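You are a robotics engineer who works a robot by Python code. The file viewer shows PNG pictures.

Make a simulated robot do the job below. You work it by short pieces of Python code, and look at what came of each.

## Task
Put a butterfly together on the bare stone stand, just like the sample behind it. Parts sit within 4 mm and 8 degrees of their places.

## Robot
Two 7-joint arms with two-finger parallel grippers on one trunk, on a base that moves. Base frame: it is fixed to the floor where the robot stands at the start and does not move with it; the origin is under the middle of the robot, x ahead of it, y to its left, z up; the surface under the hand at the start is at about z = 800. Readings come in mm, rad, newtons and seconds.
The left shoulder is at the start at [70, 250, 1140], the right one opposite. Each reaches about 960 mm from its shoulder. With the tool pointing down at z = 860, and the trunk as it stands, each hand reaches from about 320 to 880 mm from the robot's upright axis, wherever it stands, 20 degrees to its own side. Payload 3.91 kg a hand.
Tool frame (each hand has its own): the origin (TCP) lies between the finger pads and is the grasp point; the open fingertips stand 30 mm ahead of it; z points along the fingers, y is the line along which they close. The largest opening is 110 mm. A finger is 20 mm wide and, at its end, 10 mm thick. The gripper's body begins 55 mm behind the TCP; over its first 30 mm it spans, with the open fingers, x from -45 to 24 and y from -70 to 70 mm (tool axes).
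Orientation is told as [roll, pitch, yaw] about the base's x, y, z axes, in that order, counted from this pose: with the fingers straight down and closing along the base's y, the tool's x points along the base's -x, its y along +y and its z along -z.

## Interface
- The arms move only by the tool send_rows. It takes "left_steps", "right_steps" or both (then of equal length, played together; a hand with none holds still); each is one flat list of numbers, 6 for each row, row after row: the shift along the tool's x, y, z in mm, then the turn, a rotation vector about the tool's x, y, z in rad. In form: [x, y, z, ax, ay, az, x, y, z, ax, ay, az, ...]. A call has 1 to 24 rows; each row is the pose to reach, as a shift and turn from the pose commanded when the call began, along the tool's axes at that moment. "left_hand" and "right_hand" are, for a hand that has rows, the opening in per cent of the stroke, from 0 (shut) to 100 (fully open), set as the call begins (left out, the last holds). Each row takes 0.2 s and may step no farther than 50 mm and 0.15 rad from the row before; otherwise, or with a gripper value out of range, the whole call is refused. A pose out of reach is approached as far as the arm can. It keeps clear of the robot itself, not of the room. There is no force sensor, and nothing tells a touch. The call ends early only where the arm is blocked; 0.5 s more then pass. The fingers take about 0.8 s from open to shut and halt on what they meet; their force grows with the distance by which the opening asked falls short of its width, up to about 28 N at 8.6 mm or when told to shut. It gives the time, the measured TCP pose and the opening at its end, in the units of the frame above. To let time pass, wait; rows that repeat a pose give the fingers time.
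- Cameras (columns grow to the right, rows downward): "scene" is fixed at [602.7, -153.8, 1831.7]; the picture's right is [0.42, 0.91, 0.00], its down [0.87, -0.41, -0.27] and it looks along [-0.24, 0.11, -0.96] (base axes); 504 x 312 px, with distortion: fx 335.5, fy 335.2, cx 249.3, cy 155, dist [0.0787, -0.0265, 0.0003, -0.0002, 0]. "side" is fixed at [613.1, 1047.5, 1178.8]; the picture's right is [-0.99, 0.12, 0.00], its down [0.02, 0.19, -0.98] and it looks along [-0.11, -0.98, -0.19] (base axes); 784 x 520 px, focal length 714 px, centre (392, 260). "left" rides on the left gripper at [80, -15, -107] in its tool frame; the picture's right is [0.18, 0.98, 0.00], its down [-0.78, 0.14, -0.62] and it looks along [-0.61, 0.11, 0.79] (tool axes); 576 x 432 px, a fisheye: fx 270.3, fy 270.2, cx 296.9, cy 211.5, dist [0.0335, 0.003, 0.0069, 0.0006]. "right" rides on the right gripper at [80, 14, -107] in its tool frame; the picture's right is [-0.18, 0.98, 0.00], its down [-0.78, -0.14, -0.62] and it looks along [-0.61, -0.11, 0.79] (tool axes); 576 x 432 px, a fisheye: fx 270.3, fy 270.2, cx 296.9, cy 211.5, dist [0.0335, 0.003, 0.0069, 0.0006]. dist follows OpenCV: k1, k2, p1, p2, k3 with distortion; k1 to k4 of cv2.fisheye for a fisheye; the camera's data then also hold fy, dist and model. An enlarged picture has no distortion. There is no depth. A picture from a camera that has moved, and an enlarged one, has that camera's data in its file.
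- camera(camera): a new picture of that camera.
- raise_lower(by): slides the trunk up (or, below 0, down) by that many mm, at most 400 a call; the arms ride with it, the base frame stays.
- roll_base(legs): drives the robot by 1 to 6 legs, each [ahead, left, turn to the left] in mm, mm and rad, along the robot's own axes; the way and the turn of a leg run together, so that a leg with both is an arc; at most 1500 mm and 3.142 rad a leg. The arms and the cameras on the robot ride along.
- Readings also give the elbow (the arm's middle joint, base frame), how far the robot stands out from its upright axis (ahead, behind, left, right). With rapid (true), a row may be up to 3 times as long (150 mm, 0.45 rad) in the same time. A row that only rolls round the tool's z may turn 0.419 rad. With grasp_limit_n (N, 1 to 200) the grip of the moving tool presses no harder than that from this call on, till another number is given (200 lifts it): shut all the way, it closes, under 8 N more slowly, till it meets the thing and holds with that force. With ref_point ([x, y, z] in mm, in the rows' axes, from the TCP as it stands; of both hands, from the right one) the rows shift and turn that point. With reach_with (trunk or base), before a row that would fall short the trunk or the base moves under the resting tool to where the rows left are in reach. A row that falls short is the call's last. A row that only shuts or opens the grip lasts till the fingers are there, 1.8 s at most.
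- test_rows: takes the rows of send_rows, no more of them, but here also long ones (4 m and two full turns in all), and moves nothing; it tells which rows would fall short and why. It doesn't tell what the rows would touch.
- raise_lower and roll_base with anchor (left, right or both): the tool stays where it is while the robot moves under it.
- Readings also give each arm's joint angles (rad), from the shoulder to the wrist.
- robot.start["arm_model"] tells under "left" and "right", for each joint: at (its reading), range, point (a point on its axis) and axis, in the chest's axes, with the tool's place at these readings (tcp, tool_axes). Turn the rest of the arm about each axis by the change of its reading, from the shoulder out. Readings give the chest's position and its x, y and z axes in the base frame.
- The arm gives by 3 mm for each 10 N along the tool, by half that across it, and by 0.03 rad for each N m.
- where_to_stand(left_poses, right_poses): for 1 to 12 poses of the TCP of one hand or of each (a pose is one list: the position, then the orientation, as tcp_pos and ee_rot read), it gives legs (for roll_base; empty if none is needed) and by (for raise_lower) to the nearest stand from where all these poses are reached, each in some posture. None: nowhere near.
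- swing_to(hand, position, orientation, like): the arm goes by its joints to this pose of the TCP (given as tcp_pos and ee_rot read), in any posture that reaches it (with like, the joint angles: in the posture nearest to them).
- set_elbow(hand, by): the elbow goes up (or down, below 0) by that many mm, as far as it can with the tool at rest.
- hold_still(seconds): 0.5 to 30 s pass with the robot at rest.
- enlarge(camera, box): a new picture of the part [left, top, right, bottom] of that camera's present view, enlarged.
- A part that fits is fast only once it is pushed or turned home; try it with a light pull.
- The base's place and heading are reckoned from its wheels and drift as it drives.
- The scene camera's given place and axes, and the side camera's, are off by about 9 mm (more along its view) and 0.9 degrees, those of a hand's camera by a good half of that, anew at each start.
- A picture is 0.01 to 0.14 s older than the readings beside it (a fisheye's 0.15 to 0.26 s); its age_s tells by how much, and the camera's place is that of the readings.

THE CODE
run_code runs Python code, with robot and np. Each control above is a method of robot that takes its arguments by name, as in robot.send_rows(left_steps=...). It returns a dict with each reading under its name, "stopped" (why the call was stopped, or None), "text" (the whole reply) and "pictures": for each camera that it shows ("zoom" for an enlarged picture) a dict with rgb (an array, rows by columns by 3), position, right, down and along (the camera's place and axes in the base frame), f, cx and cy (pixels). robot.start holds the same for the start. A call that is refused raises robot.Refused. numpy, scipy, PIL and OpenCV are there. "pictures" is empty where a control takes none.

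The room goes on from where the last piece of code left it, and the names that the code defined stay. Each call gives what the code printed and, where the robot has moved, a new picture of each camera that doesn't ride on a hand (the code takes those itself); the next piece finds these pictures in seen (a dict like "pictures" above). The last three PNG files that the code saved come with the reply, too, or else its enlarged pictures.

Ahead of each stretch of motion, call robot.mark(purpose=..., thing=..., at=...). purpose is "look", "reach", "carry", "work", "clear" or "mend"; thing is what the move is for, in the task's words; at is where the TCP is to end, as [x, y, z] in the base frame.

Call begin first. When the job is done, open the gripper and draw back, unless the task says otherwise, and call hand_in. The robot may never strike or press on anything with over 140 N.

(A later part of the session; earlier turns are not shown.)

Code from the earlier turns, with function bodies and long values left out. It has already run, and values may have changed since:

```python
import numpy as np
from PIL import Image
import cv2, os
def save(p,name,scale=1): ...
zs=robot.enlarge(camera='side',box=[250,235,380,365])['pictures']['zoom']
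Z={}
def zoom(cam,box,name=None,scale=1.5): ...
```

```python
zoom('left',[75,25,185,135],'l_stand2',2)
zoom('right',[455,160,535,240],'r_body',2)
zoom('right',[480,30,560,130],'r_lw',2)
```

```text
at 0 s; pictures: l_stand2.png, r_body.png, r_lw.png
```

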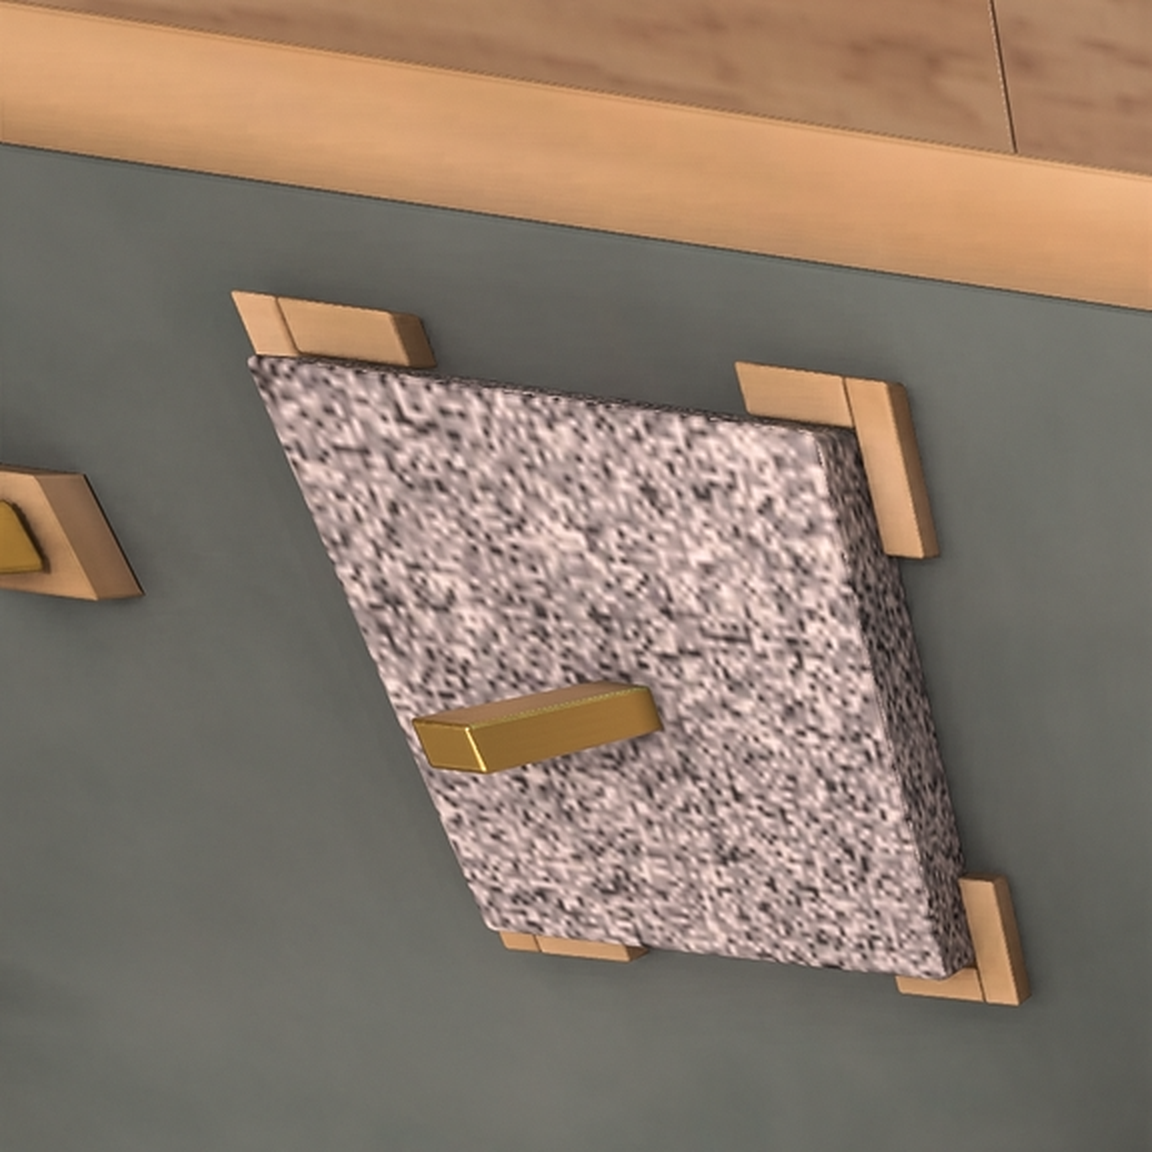

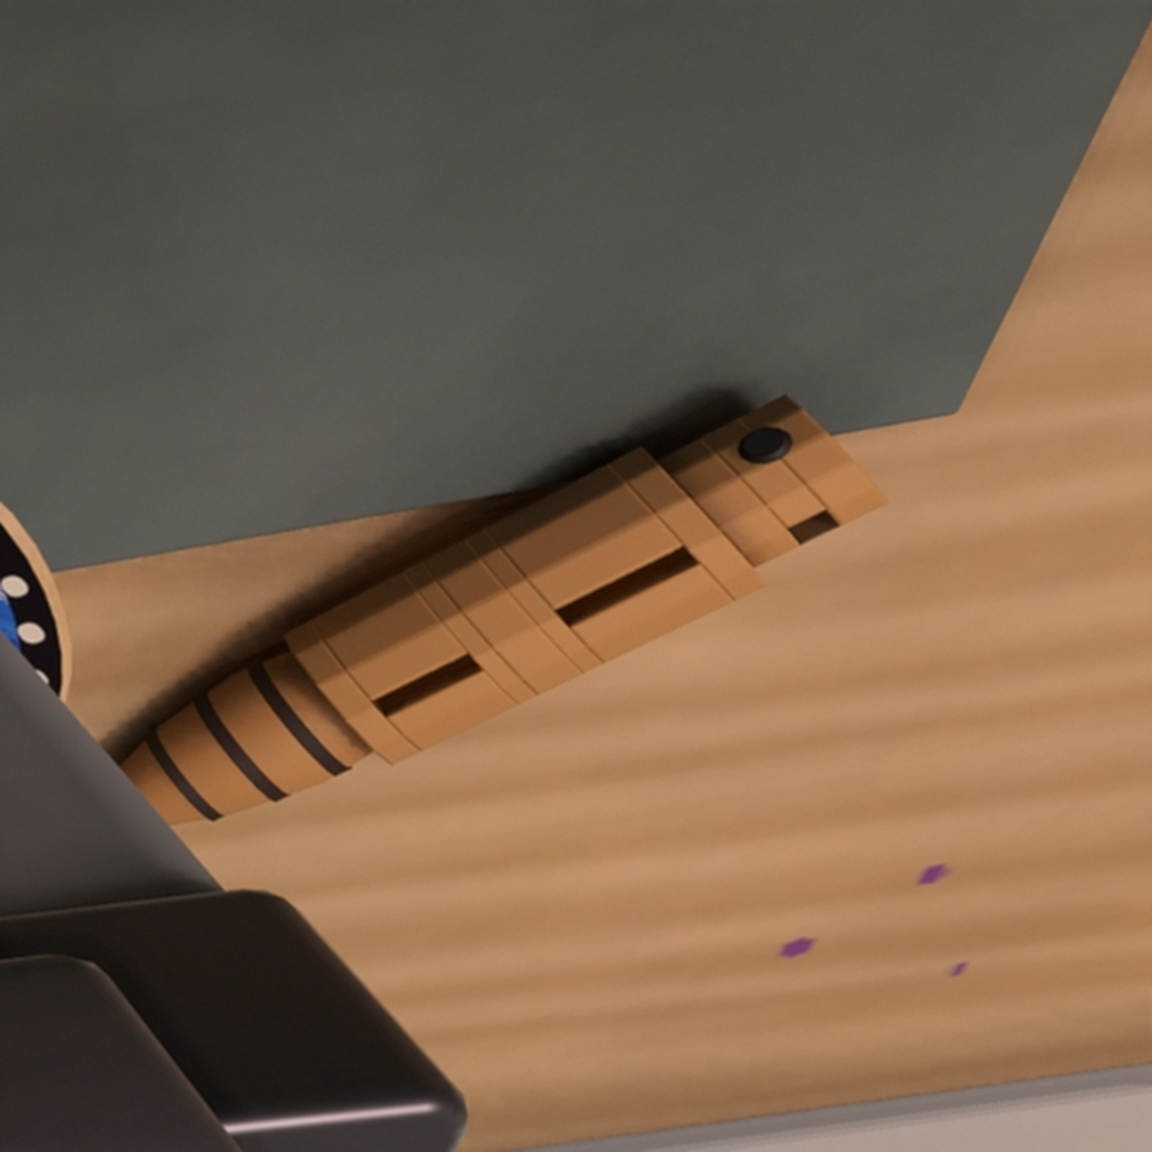

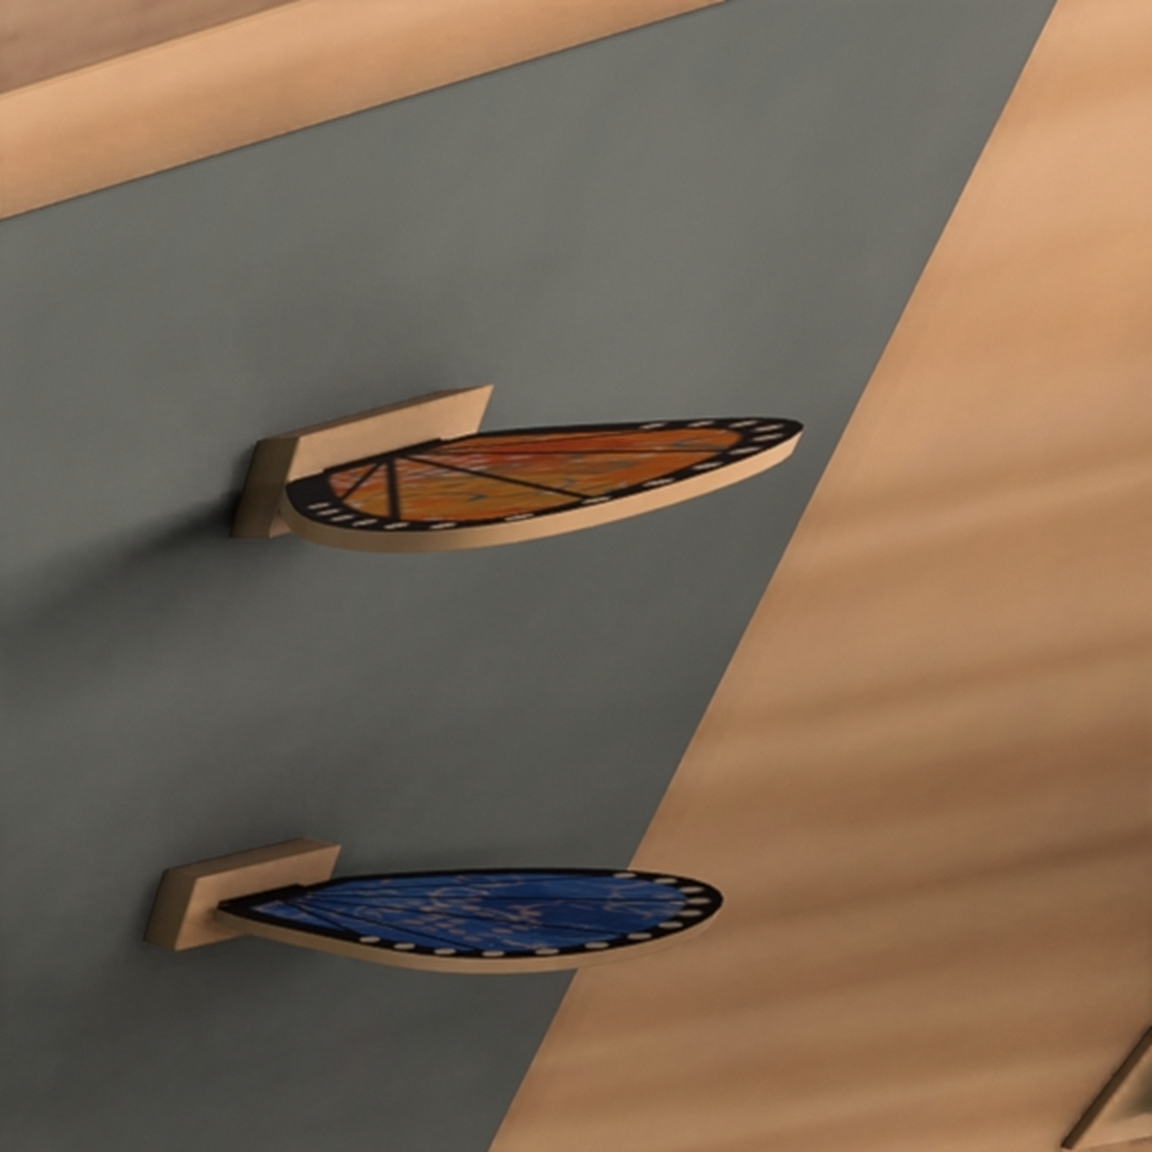

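```python
zoom('left',[140,120,240,230],'l_f1',1.5)
zoom('left',[375,155,485,265],'l_f2',1.5)
zoom('left',[50,155,170,295],'l_sample',2)
```

```text
at 0 s; pictures: l_f1.png, l_f2.png, l_sample.png
```

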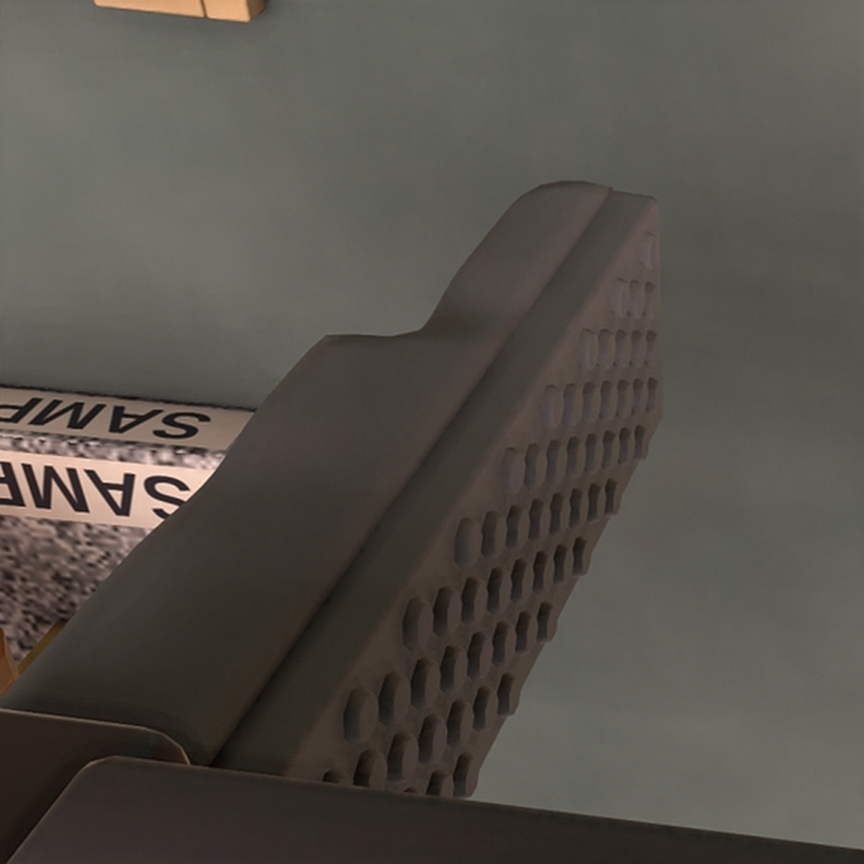

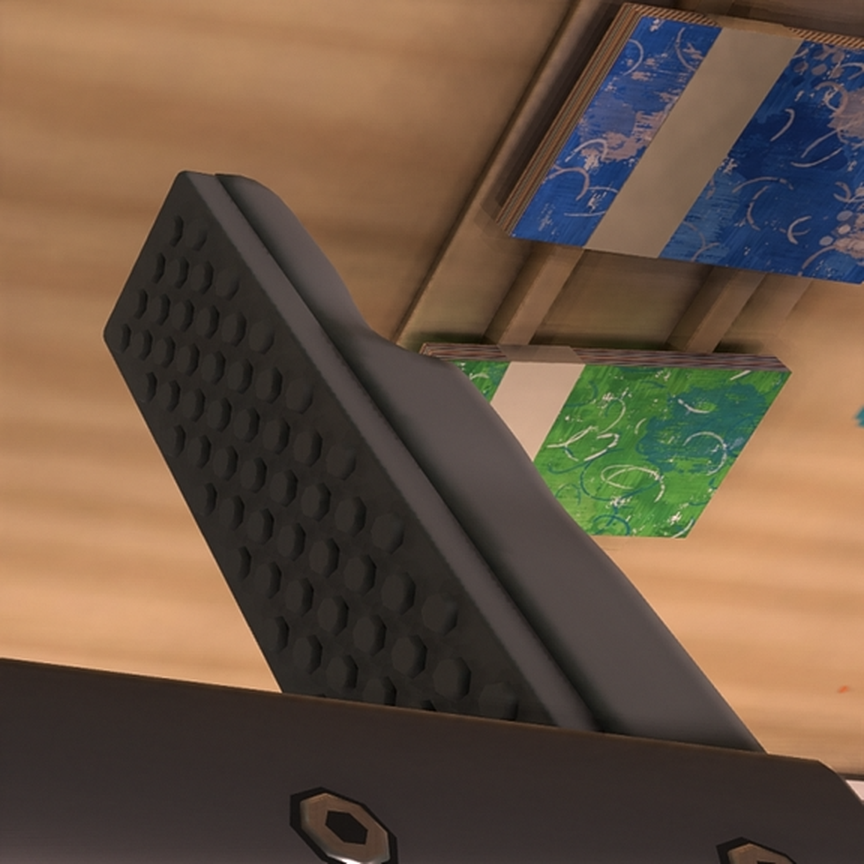

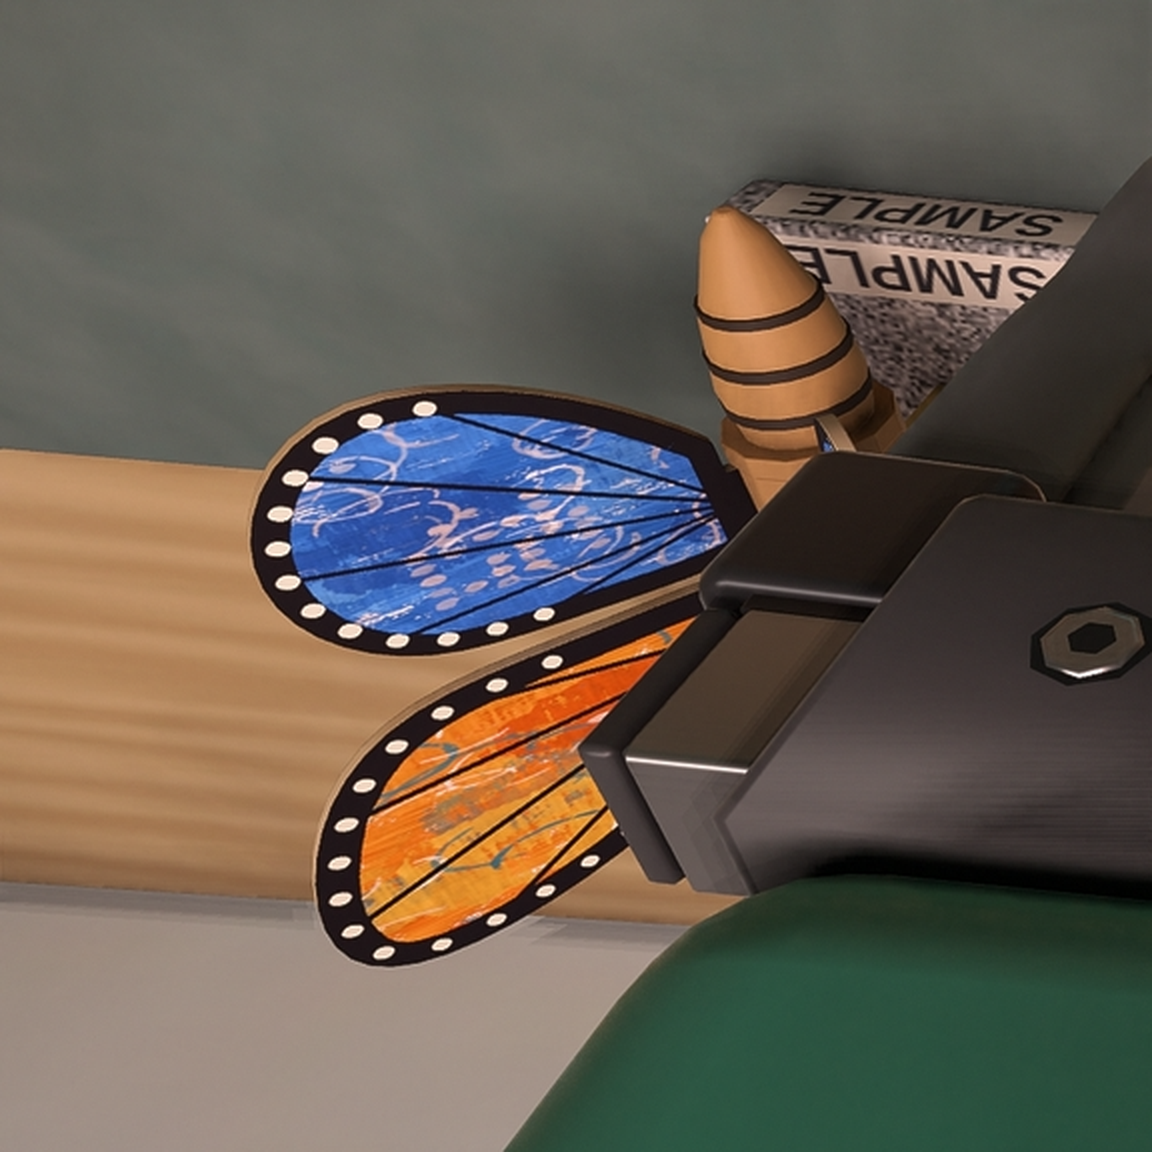

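```python
zoom('right',[135,165,235,265],'r_f1',1.5)
zoom('right',[370,135,470,235],'r_f2',1.5)
zoom('side',[380,345,490,418],'si_hold',1.5)
```

```text
at 0 s; pictures: r_f1.png, r_f2.png, si_hold.png
```

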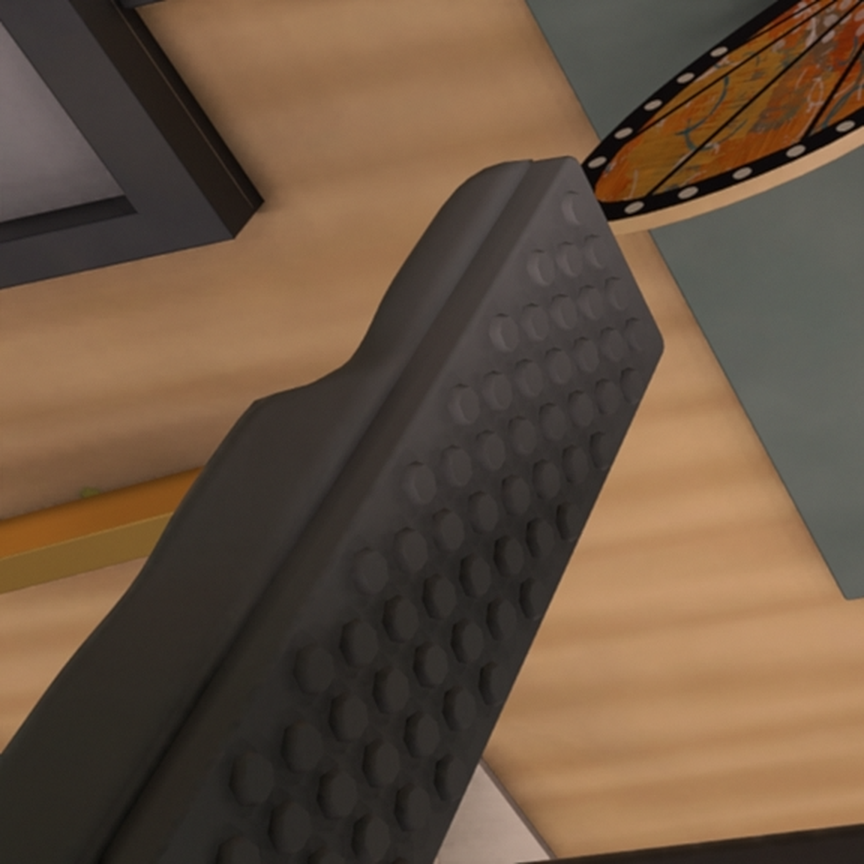

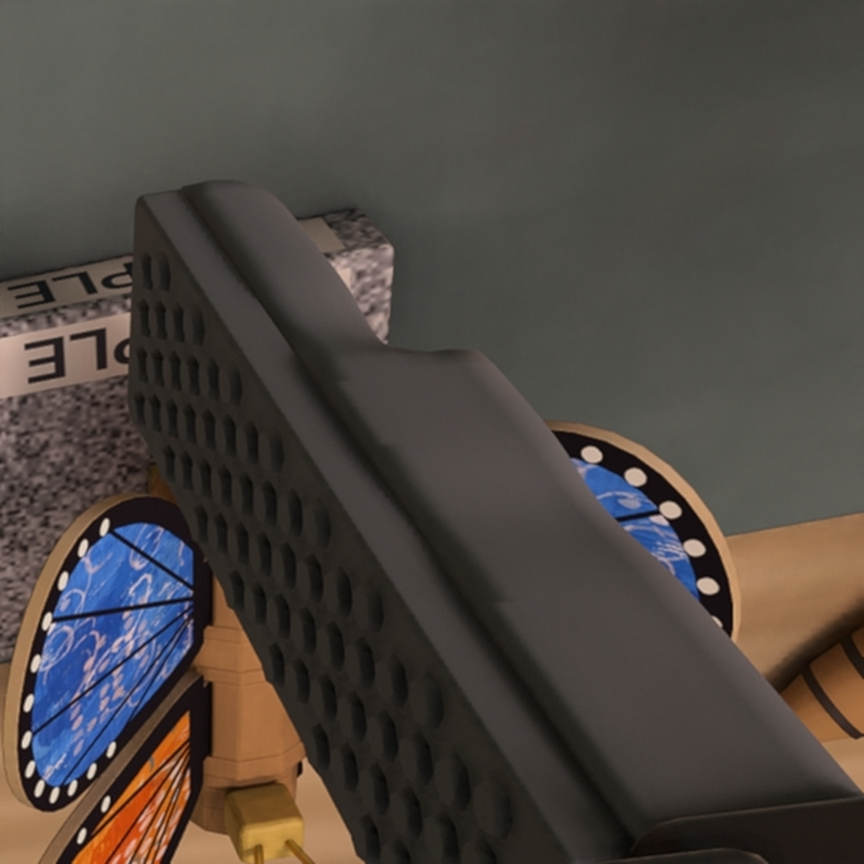

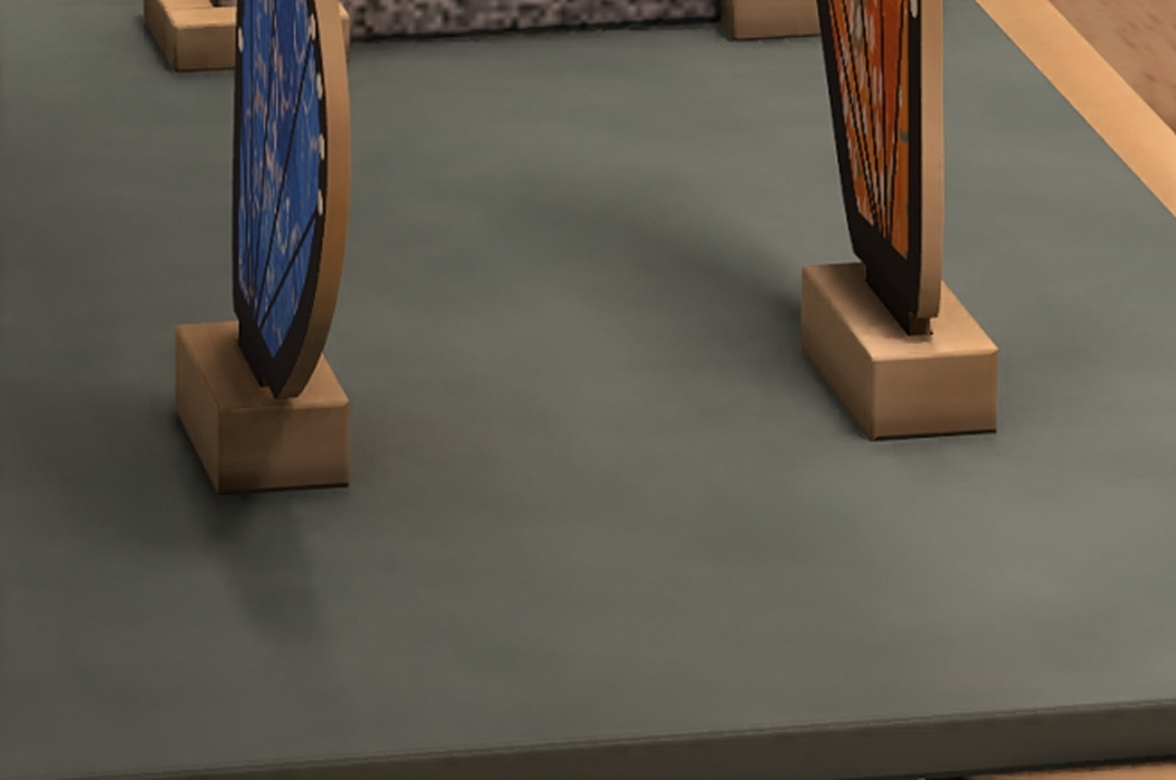

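```python
from scipy.spatial.transform import Rotation as Rot
from scipy.optimize import least_squares
np.set_printoptions(precision=2,suppress=True,linewidth=160)
R_DOWN=np.diag([-1.,1,-1])
def rpy2R(e): return Rot.from_euler('xyz',e).as_matrix()@R_DOWN
def R2rpy(R): return Rot.from_matrix(R@R_DOWN.T).as_euler('xyz')
st=robot.start
def pose(r,h): return np.array(r[h+'_tcp_pos'],float),rpy2R(r[h+'_ee_rot'])
META={}
for n in Z:
    cam={'sc':'scene','si':'side','l':'left','r':'right'}[n.split('_')[0]]
    s=1.5 if (cam=='side' or '_f1' in n or '_f2' in n) else 2
    META[n]=dict(cam=cam,s=s,grp=(cam+'0' if cam in('left','right') else None),tool=(pose(st,cam) if cam in('left','right') else None))
Z['si_sample']=zs; META['si_sample']=dict(cam='side',s=1.5,grp=None,tool=None)
def camR(p):
    R=np.array([p['right'],p['down'],p['along']]).T
    U,_,Vt=np.linalg.svd(R); return U@Vt
for h,n in(('left','l_wings'),('right','r_wings')):
    p,R=META[n]['tool']; print(h,R.T@(Z[n]['position']-p)); print((R.T@camR(Z[n])).T*100)
OBS={
'B1':{'sc_stand':(299.5,241),'r_stand':(153,416),'l_stand2':(231,291)},
'B1b':{'sc_stand':(374,206),'r_stand':(309,371),'l_stand2':(392,312)},
'B2':{'sc_stand':(604,91),'r_stand':(842,215),'l_stand2':(888,382)},
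'B2b':{'sc_stand':(533,125),'r_stand':(671,265),'l_stand2':(735,362)},
'B2c':{'sc_stand':(638,160),'r_stand':(828,414),'l_stand2':(923,557)},
'B3':{'sc_stand':(757,386),'r_stand':(787,934),'l_stand2':(1018,1004),'si_stand':(354,465)},
'B3b':{'sc_stand':(685,421),'r_stand':(650,966),'l_stand2':(899,993),'si_stand':(339,436)},
'B3c':{'sc_stand':(721,317),'r_stand':(797,791),'l_stand2':(992,879)},
'B4':{'sc_stand':(449,545),'r_stand':(229,1065),'si_stand':(288,347),'l_stand2':(506,948)},
'B4b':{'sc_stand':(521,508),'r_stand':(354,1035),'l_stand2':(629,960),'si_stand':(300,374)},
'post':{'sc_stand':(515,277),'r_stand':(603,753.5),'l_stand2':(451,745),'si_stand':(518.5,175.5),'si_far':(791,469)},
'ballR':{'sc_stand':(113,441),'sc_rw':(588,115),'r_wings':(750,349),'l_stand':(388,866),'si_stand':(473,128),'si_far':(725,402)},
'ballL':{'sc_stand':(215,391),'sc_rw':(678,70),'r_wings':(947,297),'l_stand':(484,878),'si_stand':(496,155),'si_far':(758,440)},
'LOa':{'l_wings':(580,281),'r_lw':(299,436)},
'LOb':{'l_wings':(798,308),'r_lw':(493,385),'si_hold':(998,349)},
'LOc':{'l_wings':(789,425),'si_hold':(873,361),'sc_lw':(481,206)},
'LOd':{'si_hold':(803,267),'r_lw':(270,538)},
'LBa':{'l_wings':(608,812),'r_lw':(196,878),'sc_lw':(517,461)},
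'LBb':{'l_wings':(773,827),'r_lw':(341,845),'si_hold':(349,402)},
'LBc':{'si_hold':(219,407),'sc_lw':(641,461)},
'LBd':{'l_wings':(606,894),'r_lw':(176,950),'si_hold':(176,326),'sc_lw':(545,512)},
'RBa':{'r_wings':(318,374),'l_stand':(258,810)},
'RBb':{'r_wings':(469,331),'si_far':(709,516)},
'RBc':{'si_far':(636,521),'sc_rw':(477,218)},
'RBd':{'si_far':(610,487),'sc_rw':(395,257)},
'ROa':{'r_wings':(448,787),'l_stand':(401,1023)},
'ROb':{'r_wings':(588,756),'si_far':(325,530),'sc_rw':(549,404)},
'ROc':{'r_wings':(609,826),'si_far':(248,534),'sc_rw':(567,443)},
'ROd':{'si_far':(230,500),'sc_rw':(476,489)},
'matFL':{'sc_body':(667,94),'r_body':(959,412),'si_body':(762,727)},
'LF1':{'sc_body':(506,179),'r_body':(682,547)},'LF2':{'sc_body':(516,183),'r_body':(699,563)},
'LF3':{'sc_body':(491,247),'r_body':(569,627)},'LF4':{'sc_body':(480,243),'r_body':(555,609)},
'LH1':{'sc_body':(464,290),'r_body':(469,653)},'LH2':{'sc_body':(474,294),'r_body':(483,669)},
'LH3':{'sc_body':(453,347),'r_body':(385,717)},'LH4':{'sc_body':(443,343),'r_body':(371,700)},
'RF2':{'sc_body':(571,206),'si_body':(645,316)},'RF3':{'sc_body':(546,269),'si_body':(536,296)},
'RH2':{'sc_body':(529,317),'si_body':(455,284)},'RH3':{'sc_body':(509,370),'si_body':(370,269)},
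'AHL':{'sc_body':(553,130),'si_body':(829,294),'r_body':(826,510)},'AHR':{'sc_body':(574,139),'si_body':(784,323)},
'ATR':{'sc_body':(567,158),'si_body':(752,319)},'ATL':{'sc_body':(546,149),'si_body':(802,289),'r_body':(788,529)},
}
def refine_dot(n,uv,r=7):
    s=META[n]['s']; im=Z[n]['rgb'].astype(float).min(2)
    u,v=uv[0]/s,uv[1]/s
    big=cv2.resize(im,None,fx=4,fy=4,interpolation=cv2.INTER_CUBIC)
    U,V=int(u*4),int(v*4); rr=int(r/s*4*2.5)
    x0,y0=max(U-rr,0),max(V-rr,0)
    w=big[y0:V+rr,x0:U+rr]
    pk=big[max(V-4,0):V+5,max(U-4,0):U+5].max(); lo=np.percentile(w,10)
    m=(w>(pk+lo)/2).astype(np.uint8); k,lab,stt,cen=cv2.connectedComponentsWithStats(m)
    d=np.hypot(cen[1:,0]+x0-U,cen[1:,1]+y0-V); j=1+d.argmin()
    q=((cen[j,0]+x0+.5)/4*s,(cen[j,1]+y0+.5)/4*s)
    return q if np.hypot(q[0]-uv[0],q[1]-uv[1])<4 else uv
sb_l=[(425,409),(371,422),(325,446),(295,478),(280,514),(277,549),(288,582),(313,610),(350,631),(398,640),(448,638),(497,629),(544,614)]
sb_s=[(279,180),(263,185),(253,197),(248,215),(247,235),(250,257),(258,280),(269,301),(283,319),(301,331),(318,335),(334,333),(349,327)]
so_l=[(552,662),(498,685),(443,713),(397,747),(364,786),(345,824),(338,863),(339,899),(352,931),(384,953),(442,944),(496,919),(545,890),(590,860)]
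so_s=[(361,363),(344,374),(329,389),(318,409),(313,435),(312,464),(315,494),(321,526),(332,556),(348,582),(370,588),(389,566),(405,543),(423,520),(438,497)]
for i in range(13): OBS['sb%d'%i]={'l_sample':refine_dot('l_sample',sb_l[i]),'sc_sample':refine_dot('sc_sample',sb_s[i])}
for i in range(14): OBS['so%d'%i]={'l_sample':refine_dot('l_sample',so_l[i]),'sc_sample':refine_dot('sc_sample',so_s[i])}
for i,uv in zip(range(2,12),[(765,197),(754,174),(735,156),(713,142),(687,133),(660,128),(632,129),(607,140),(586,158),(575,178)]): pass
# finger corners: (pic, uv, sign x, sign y, half opening)
FOBS=[('l_f1',(657,198),1,-1,54.85),('l_f1',(661,415),-1,-1,54.85),('l_f2',(184,170),1,1,54.85),('l_f2',(103,338),-1,1,54.85),
('r_f1',(573,155),1,-1,55),('r_f1',(665,347),-1,-1,55),('r_f2',(137,196),1,1,55),('r_f2',(128,415),-1,1,55)]
CAL={c:np.zeros(6) for c in('scene','side','left','right')}; GRP={}; PT={}
def campose(n,cal=None,grp=None):
    cal=cal or CAL; grp=GRP if grp is None else grp
    p=Z[n];m=META[n]
    if 'R0' not in m: m['R0']=camR(p)
    R=m['R0']; c=np.array(p['position'],float); d=cal[m['cam']]
    c=c+R@d[:3]; R=R@Rot.from_rotvec(d[3:]*1e-3).as_matrix()
    if m['grp'] in grp:
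        g=grp[m['grp']]; G=Rot.from_rotvec(g[3:]*1e-3).as_matrix(); t=m['tool'][0]
        c=t+G@(c-t)+g[:3]; R=G@R
    return c,R
def projc(n,c,R,X):
    p=Z[n];s=META[n]['s']; q=(np.atleast_2d(X)-c)@R
    return np.stack([(p['f']*q[:,0]/q[:,2]+p['cx'])*s,(p['f']*q[:,1]/q[:,2]+p['cy'])*s],1)
def proj(n,X): return projc(n,*campose(n),X)
def ray(n,uv):
    c,R=campose(n);p=Z[n];s=META[n]['s']
    d=R@np.array([(uv[0]/s-p['cx'])/p['f'],(uv[1]/s-p['cy'])/p['f'],1]); return c,d/np.linalg.norm(d)
def tri(o):
    A=np.zeros((3,3));b=np.zeros(3)
    for n,uv in o.items():
        c,d=ray(n,uv);M=np.eye(3)-np.outer(d,d);A+=M;b+=M@c
    return np.linalg.solve(A,b)
def onplane(n,uv,p0,nn=(0,0,1)):
    c,d=ray(n,uv);nn=np.array(nn,float); p0=np.array([0,0,p0]) if np.isscalar(p0) else np.array(p0)
    return c+d*((p0-c)@nn)/(d@nn)
LEVEL=[['B1','B1b','B2','B2b','B2c','B3','B3b','B3c','B4','B4b'],['LOa','LOb','LOc','LOd','LBa','LBb','LBc','LBd','RBa','RBb','RBc','RBd','ROa','ROb','ROc','ROd']]
FP=np.array([10.,0,30])
def BA(verbose=True,thr=4):
    global FP
    cams=list(CAL); names=[k for k in OBS if len(OBS[k])>1]; idx={k:i for i,k in enumerate(names)}
    pics={}
    for k in names:
        for n,uv in OBS[k].items(): pics.setdefault(n,[]).append((idx[k],uv))
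    grps=sorted({META[n]['grp'] for n in pics if META[n]['grp']})
    x0=np.concatenate([np.concatenate([CAL[c] for c in cams]),np.concatenate([GRP.get(g,np.zeros(6)) for g in grps]),FP,np.concatenate([tri(OBS[k]) for k in names])])
    pri={'scene':[6,6,9,9,9,9],'side':[6,6,9,9,9,9],'left':[3,3,4,5,5,5],'right':[3,3,4,5,5,5]}
    def un(x):
        cal={c:x[6*i:6*i+6] for i,c in enumerate(cams)}; o=24
        grp={g:x[o+6*i:o+6*i+6] for i,g in enumerate(grps)}; o+=6*len(grps)
        return cal,grp,x[o:o+3],x[o+3:].reshape(-1,3)
    pa={n:(np.array([a for a,b in l]),np.array([b for a,b in l],float)) for n,l in pics.items()}
    def res(x):
        cal,grp,fp,P=un(x); r=[]
        for n,(ii,uv) in pa.items():
            c,R=campose(n,cal,grp); r.append(((projc(n,c,R,P[ii])-uv)/1.3).ravel())
        for n,uv,sx,sy,hw in FOBS:
            c,R=campose(n,cal,{}); t,T=META[n]['tool']
            r.append((projc(n,c,R,t+T@np.array([sx*fp[0],sy*(hw+fp[1]),fp[2]]))[0]-uv)/4)
        r.append((fp-[10,0,30])/np.array([.5,.5,.7]))
        for c in cams: r.append(cal[c]/np.array(pri[c]))
        for g in grps: r.append(grp[g]/np.array([.3,.3,.3,1,1,1]))
        for L in LEVEL:
            z=np.array([P[idx[k],2] for k in L if k in idx]); r.append((z-z.mean())/0.3)
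        return np.concatenate(r)
    s=least_squares(res,x0,loss='soft_l1',f_scale=1.5,x_scale='jac')
    cal,grp,fp,P=un(s.x); CAL.update({k:v.copy() for k,v in cal.items()}); GRP.update({k:v.copy() for k,v in grp.items()}); FP=fp.copy()
    for k in names: PT[k]=P[idx[k]].copy()
    if verbose:
        print('cost',s.cost,len(s.fun),len(s.x))
        for c in cams: print(c,CAL[c])
        for g in grps: print(g,GRP[g])
        print('finger',FP)
        for k in names:
            for n,uv in OBS[k].items():
                e=proj(n,PT[k])[0]-uv
                if np.hypot(*e)>thr: print('  big',k,n,e)
    return s
s=BA()
for k in PT: print(k,PT[k])
for n,uv,sx,sy,hw in FOBS:
    t,T=META[n]['tool']; print(n,projc(n,*campose(n,CAL,{}),t+T@np.array([sx*FP[0],sy*(hw+FP[1]),FP[2]]))[0]-uv)
```

```text
left [  81.52  -14.39 -105.57]
[[ 17.68  98.42   0.  ]
 [-77.39  13.9  -61.79]
 [-60.82  10.92  78.62]]
right [  79.13   14.42 -105.44]
[[-17.84  98.4   -0.03]
 [-77.39 -14.05 -61.75]
 [-60.77 -10.99  78.65]]
cost 80.23388137598414 445 258
scene [  2.03   2.45   2.37  -8.91  -1.5  -21.08]
side [ 2.34 -1.16 -3.99 -1.64 -0.68  1.99]
left [-6.35  7.67  2.99  3.24 -5.89  4.28]
right [ 2.81 -0.95  3.12 -0.97 -0.11 -4.56]
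left0 [-0.01  0.02  0.31  0.03  0.2  -0.17]
right0 [ 0.   -0.02 -0.31 -0.   -0.04 -0.07]
finger [ 9.77  0.29 29.97]
  big ROb sc_rw [-6.72 -0.62]
  big ROc sc_rw [-6.19  4.11]
B1 [ 364.24 -199.18  814.36]
B1b [ 362.65 -171.39  814.15]
B2 [357.52 -82.23 814.19]
B2b [ 359.17 -110.01  814.3 ]
B2c [385.04 -80.75 814.47]
B3 [474.12 -75.74 814.42]
B3b [ 475.65 -103.26  814.43]
B3c [446.54 -77.41 814.31]
B4 [ 480.76 -192.23  814.53]
B4b [ 479.26 -165.11  814.21]
post [ 419.11 -137.34  879.59]
ballR [ 411.9  -276.37  860.64]
ballL [ 409.92 -240.34  860.57]
LOa [384.49  53.99 818.53]
LOb [382.32  90.5  818.58]
LOc [399.84  91.77 818.26]
LOd [402.    55.21 818.55]
LBa [474.17  67.02 818.49]
LBb [472.1   99.67 818.52]
LBc [489.59 100.3  818.8 ]
LBd [491.42  68.22 818.58]
RBa [ 408.72 -368.08  818.7 ]
RBb [ 406.52 -335.23  818.86]
RBc [ 423.65 -334.28  818.7 ]
RBd [ 425.3  -367.63  818.62]
ROa [ 498.88 -370.62  818.51]
ROb [ 496.87 -335.76  818.62]
ROc [ 514.38 -335.09  818.56]
ROd [ 515.99 -368.83  818.32]
matFL [665.68 197.72 805.91]
LF1 [666.36 126.1  835.43]
LF2 [668.44 127.77 838.49]
LF3 [683.4  111.42 835.58]
LF4 [680.88 109.86 832.54]
LH1 [692.04  98.82 830.14]
LH2 [694.23 100.36 833.11]
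LH3 [706.49  86.78 830.73]
LH4 [704.34  85.37 827.35]
RF2 [681.86 141.12 835.95]
RF3 [696.47 125.11 833.16]
RH2 [707.59 113.62 830.92]
RH3 [719.59 100.6  828.59]
AHL [658.83 145.93 839.5 ]
AHR [664.2  151.44 838.17]
ATR [668.38 146.82 837.11]
ATL [662.56 141.33 838.66]
sb0 [ 555.05 -167.89  926.29]
sb1 [ 555.04 -172.64  932.4 ]
sb2 [ 557.28 -177.96  937.59]
sb3 [ 562.92 -181.73  942.04]
sb4 [ 568.74 -184.22  945.64]
sb5 [ 575.9  -186.26  948.07]
sb6 [ 583.65 -186.95  949.32]
sb7 [ 591.53 -186.21  948.89]
sb8 [ 598.84 -184.33  946.72]
sb9 [ 604.58 -180.32  943.17]
sb10 [ 608.13 -175.59  938.21]
sb11 [ 609.74 -170.49  932.59]
sb12 [ 610.04 -165.21  926.74]
so0 [ 622.9  -166.54  929.02]
so1 [ 623.7  -173.1   936.42]
so2 [ 625.75 -179.59  943.72]
so3 [ 629.97 -185.44  950.44]
so4 [ 636.64 -190.21  956.18]
so5 [ 644.75 -193.74  960.58]
so6 [ 653.81 -196.32  964.01]
so7 [ 663.21 -198.11  966.65]
so8 [ 673.1  -198.8   968.02]
so9 [ 682.66 -197.26  966.87]
so10 [ 687.44 -191.46  960.77]
so11 [ 684.74 -183.1   954.81]
so12 [ 681.01 -175.42  948.53]
so13 [ 676.8  -167.95  942.52]
l_f1 [ 1.77 -1.8 ]
l_f1 [3.36 1.8 ]
l_f2 [-4.67 -0.7 ]
l_f2 [-3.16 -1.18]
r_f1 [-2.57  1.22]
r_f1 [-1.23  3.6 ]
r_f2 [2.41 0.76]
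r_f2 [ 2.01 -3.47]
at 0 s; pictures: none, as the robot has not moved
```

```python
LAST=robot.start
def snap(cam,box,name,scale=None,grp=None):
    global LAST
    r=robot.enlarge(camera=cam,box=[int(round(b)) for b in box]); p=r['pictures']['zoom']
    s=scale or {'side':1.5,'scene':2}.get(cam,2)
    Z[name]=p; save(p,name+'.png',s)
    tool=None
    if cam in('left','right'):
        rr=r if cam+'_tcp_pos' in r else LAST
        tool=pose(rr,cam)
        if grp is None: grp=cam+'_%d_%d_%d'%tuple(np.round(p['position']*10))
    META[name]=dict(cam=cam,s=s,grp=grp,tool=tool)
    return r
r=snap('side',[270,280,370,346],'si_sbody')
print(r.keys())
r=robot.camera(camera='left'); print(r['text']); print(r.keys())
snap('scene',[325,211,361,268],'sc_body2')
snap('scene',[238,212,280,272],'sc_sbody')
for uv in [(572,736),(631,723),(632,772),(577,786)]: print(onplane('r_stand',uv,PT['post'][2]))
for g,n in(('sb',13),('so',10)):
    P=np.array([PT[g+str(i)] for i in range(n)]); U,S,Vt=np.linalg.svd(P-P.mean(0)); print(g,Vt[2],S,np.degrees(np.arcsin(Vt[2][2])),np.degrees(np.arctan(-Vt[2][0]/Vt[2][1])))
```

```text
dict_keys(['stopped', 'text', '7.84 times; it has an f, cx and cy of its own', 'pictures'])
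taken
dict_keys(['stopped', 'text', 'taken', 'pictures'])
[ 415.54 -142.67  879.59]
[ 415.31 -133.34  879.59]
[ 422.64 -132.57  879.59]
[ 423.17 -141.38  879.59]
sb [-0.04  0.74  0.67] [75.88 38.29  0.62] 42.2035356531715 2.9185766552587773
so [ 0.04 -0.74 -0.67] [81.5  21.72  0.06] -41.98189824090097 3.2387511463569023
at 0 s; pictures: si_sbody.png, sc_body2.png, sc_sbody.png
```

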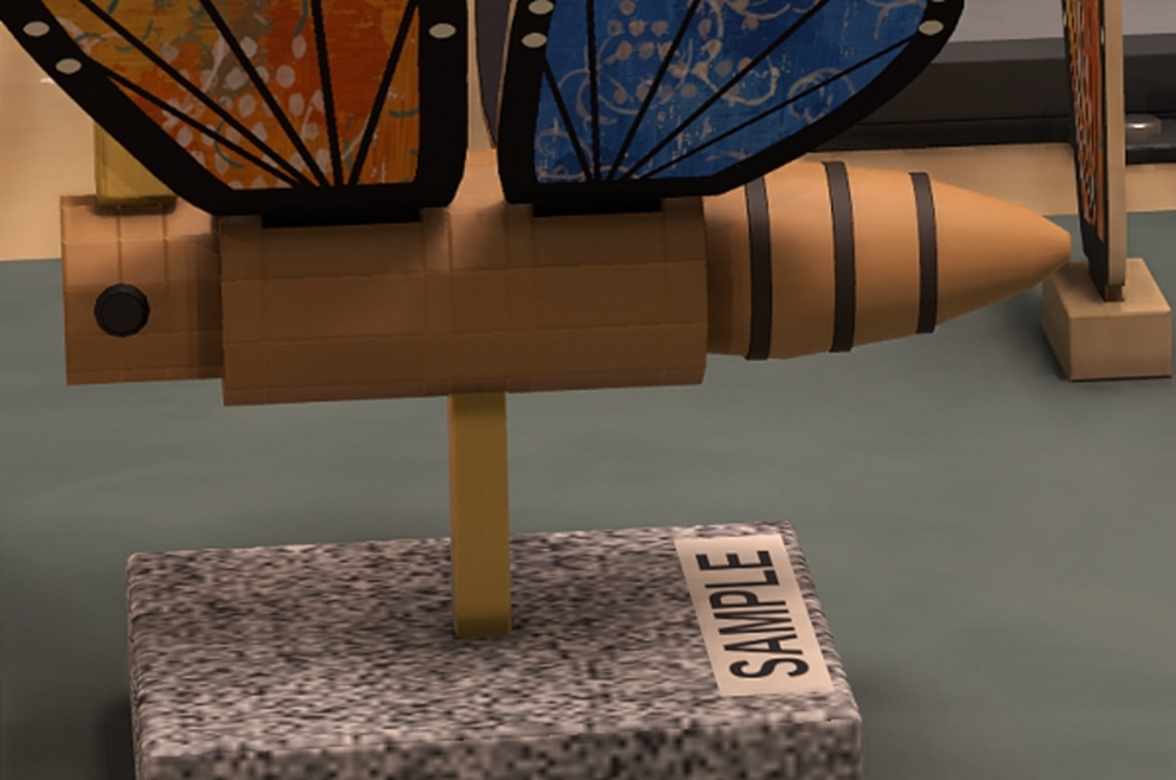

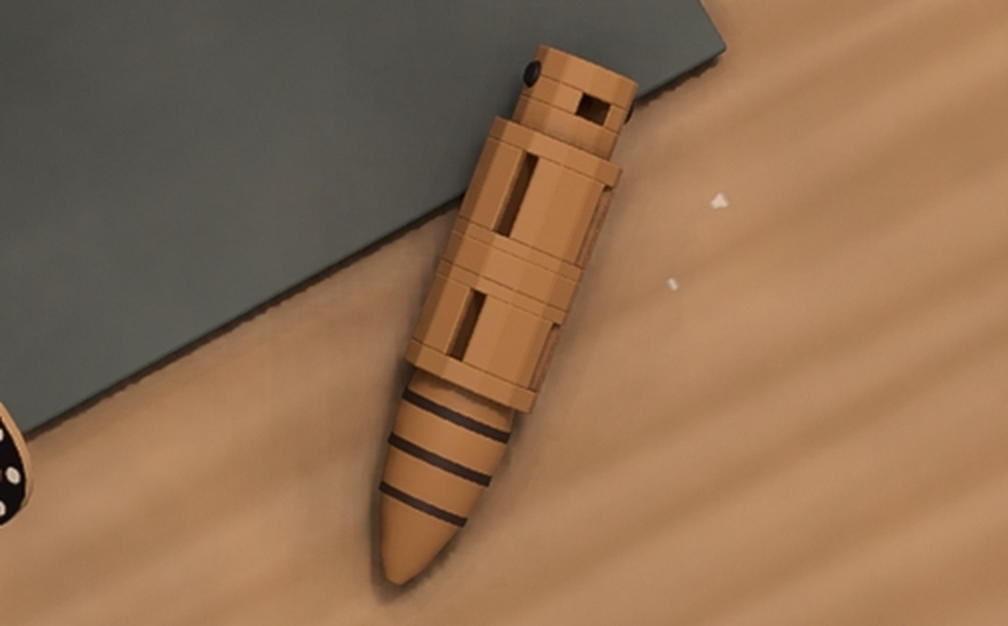

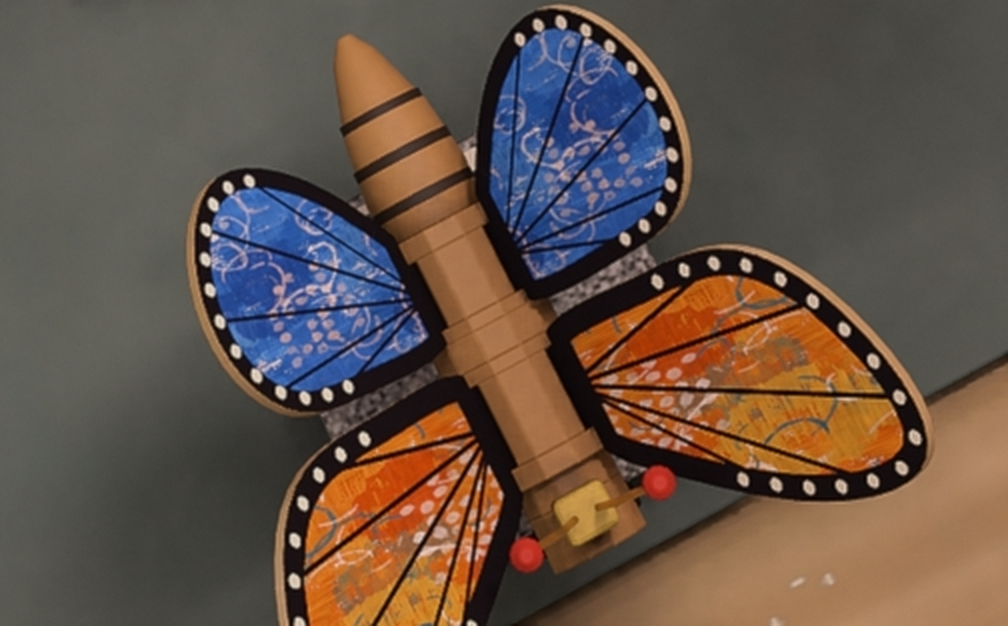

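```python
from PIL import ImageDraw
def V(r,phi,x,dz=0): a=np.radians(phi); return np.array([x,r*np.sin(a),r*np.cos(a)+dz])
BP=dict(r=16.5,rh=13.,xt0=-32,xt1=36,xh=58,f0=8,f1=30,h0=-26,h1=-8,a0=43,a1=50,b=4,up=-2.3,lo=2.3,dzh=0,p0=-4.2,p1=4.2)
TH=np.radians(42)
def slotpt(P,side,x,off):
    # point on the 12-gon surface along slot direction, lateral offset off (+ = outward/lower)
    d=np.array([np.sin(TH),np.cos(TH)]); n=np.array([np.cos(TH),-np.sin(TH)]); ap=P['r']*np.cos(np.radians(15))
    t=min((ap-off*(n@m))/(d@m) for m in [np.array([np.sin(a),np.cos(a)]) for a in np.radians([0,30,60,90])])
    q=off*n+t*d; return np.array([x,side*q[0],q[1]])
def bodypt(P,k):
    if isinstance(k,tuple):
        if k[0]=='T': return V(P['r'],k[2],P[k[1]])
        if k[0]=='H': return V(P['rh'],k[2],P[k[1]],P['dzh'])
    if k[0] in 'LR':
        side=1 if k[0]=='L' else -1; w=k[1].lower(); i=int(k[2])
        return slotpt(P,side,P[w+('1' if i<3 else '0')],P['lo'] if i in(1,4) else P['up'])
    if k[0]=='A':
        return np.array([P['a1' if k[1]=='H' else 'a0'],P['b']*(1 if k[2]=='L' else -1),P['rh']*np.cos(np.radians(15))+P['dzh']])
BO=[]
for k in OBS:
    if k[:2] in('LF','LH','RF','RH','AH','AT'):
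        for n,uv in OBS[k].items(): BO.append((k,n,uv))
BO+=[('RF1','si_body',(631,348)),('RF4','si_body',(521,332)),('RH1','si_body',(440,316)),('RH4','si_body',(353,305))]
for ph,uv in zip([45,15,-15,-45,-75,-105,-135],[(810,257),(753,250),(700,285),(660,343),(646,416),(668,484),(711,526)]): BO.append((('T','xt1',ph),'si_body',uv))
for ph,uv in zip([15,-15,-45,-75,-105],[(417,202),(363,232),(325,289),(315,355),(333,422)]): BO.append((('T','xt0',ph),'si_body',uv))
for ph,uv in zip([15,45,75,105,135,165,-165,-135,-105,-75,-45,-15],[(873,299),(918,307),(950,340),(961,390),(951,444),(923,490),(882,517),(838,512),(805,485),(792,431),(802,375),(832,326)]): BO.append((('H','xh',ph),'si_body',uv))
BO+=[(('T','p1',-75),'si_body',(488,386)),(('T','p0',-75),'si_body',(448,380)),(('T','f0',-75),'si_body',(508,390)),(('T','h1',-75),'si_body',(431,376)),(('T','f1',-75),'si_body',(620,411)),(('T','h0',-75),'si_body',(340,360))]
BO+=[(('T','xt1',-15),'r_body',(765,582)),(('T','xt0',-15),'r_body',(392,765)),(('T','p1',-15),'r_body',(588,670)),(('T','p0',-15),'r_body',(538,693)),(('T','xt1',135),'r_body',(643,447)),(('T','xt0',135),'r_body',(285,636))]
keys=[k for k in BP if k!='p0']
def yprR(y,p,r): return Rot.from_euler('ZYX',[y,p,r],degrees=True).as_matrix()
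def unb(x):
    P=dict(zip(keys,x[6:])); P['p0']=-P['p1']; return P,x[:3],yprR(*x[3:6])
def resb(x):
    P,t,R=unb(x); return np.concatenate([(proj(n,t+R@bodypt(P,k))[0]-uv) for k,n,uv in BO])
x0=np.r_[692,110,820,132.9,-7.9,7.6,[BP[k] for k in keys]]
s=least_squares(resb,x0,loss='soft_l1',f_scale=2)
BP,bt,bR=unb(s.x); print(s.x[:6]); print({k:round(float(v),2) for k,v in BP.items()})
for (k,n,uv),e in zip(BO,s.fun.reshape(-1,2)):
    if np.hypot(*e)>4: print(k,n,e)
def body_lines(P):
    L=[]; phs=list(range(15,376,30))
    for x in('xt0','xt1','p0','p1'): L.append([V(P['r'],a,P[x]) for a in phs])
    L.append([V(P['rh'],a,P['xh'],P['dzh']) for a in phs])
    for s_ in('LF','LH','RF','RH'): L.append([bodypt(P,s_+i) for i in '12341'])
    L.append([bodypt(P,k) for k in('AHL','AHR','ATR','ATL','AHL')])
    return [np.array(l) for l in L]
def overlay(n,lines,out=None,col=(0,255,0),crop=None,mag=1,pts=None):
    s=META[n]['s']*mag; im=Image.fromarray(Z[n]['rgb']); im=im.resize((int(im.width*s),int(im.height*s)),Image.LANCZOS); d=ImageDraw.Draw(im)
    for l in lines:
        c=col
        if isinstance(l,tuple): l,c=l
        q=proj(n,l)*mag-.5
        if len(q)==1: d.ellipse([q[0,0]-2,q[0,1]-2,q[0,0]+2,q[0,1]+2],outline=c)
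        else: d.line([tuple(a) for a in q],fill=c,width=1)
    if crop: im=im.crop([int(c*mag) for c in crop])
    im.save(out or 'ov_'+n+'.png')
for n in('si_body','r_body','sc_body2'): overlay(n,[bt+l@bR.T for l in body_lines(BP)])
```

```text
[692.42 112.49 819.59 133.12  -7.88   8.96]
{'r': 17.31, 'rh': 13.28, 'xt0': -32.34, 'xt1': 35.62, 'xh': 58.03, 'f0': 7.77, 'f1': 29.78, 'h0': -26.51, 'h1': -8.18, 'a0': 43.68, 'a1': 49.72, 'b': 4.03, 'up': -2.28, 'lo': 2.21, 'dzh': -0.02, 'p1': 4.4, 'p0': -4.4}
('T', 'p1', -75) si_body [3.65 2.44]
at 0 s; pictures: ov_si_body.png, ov_r_body.png, ov_sc_body2.png
```

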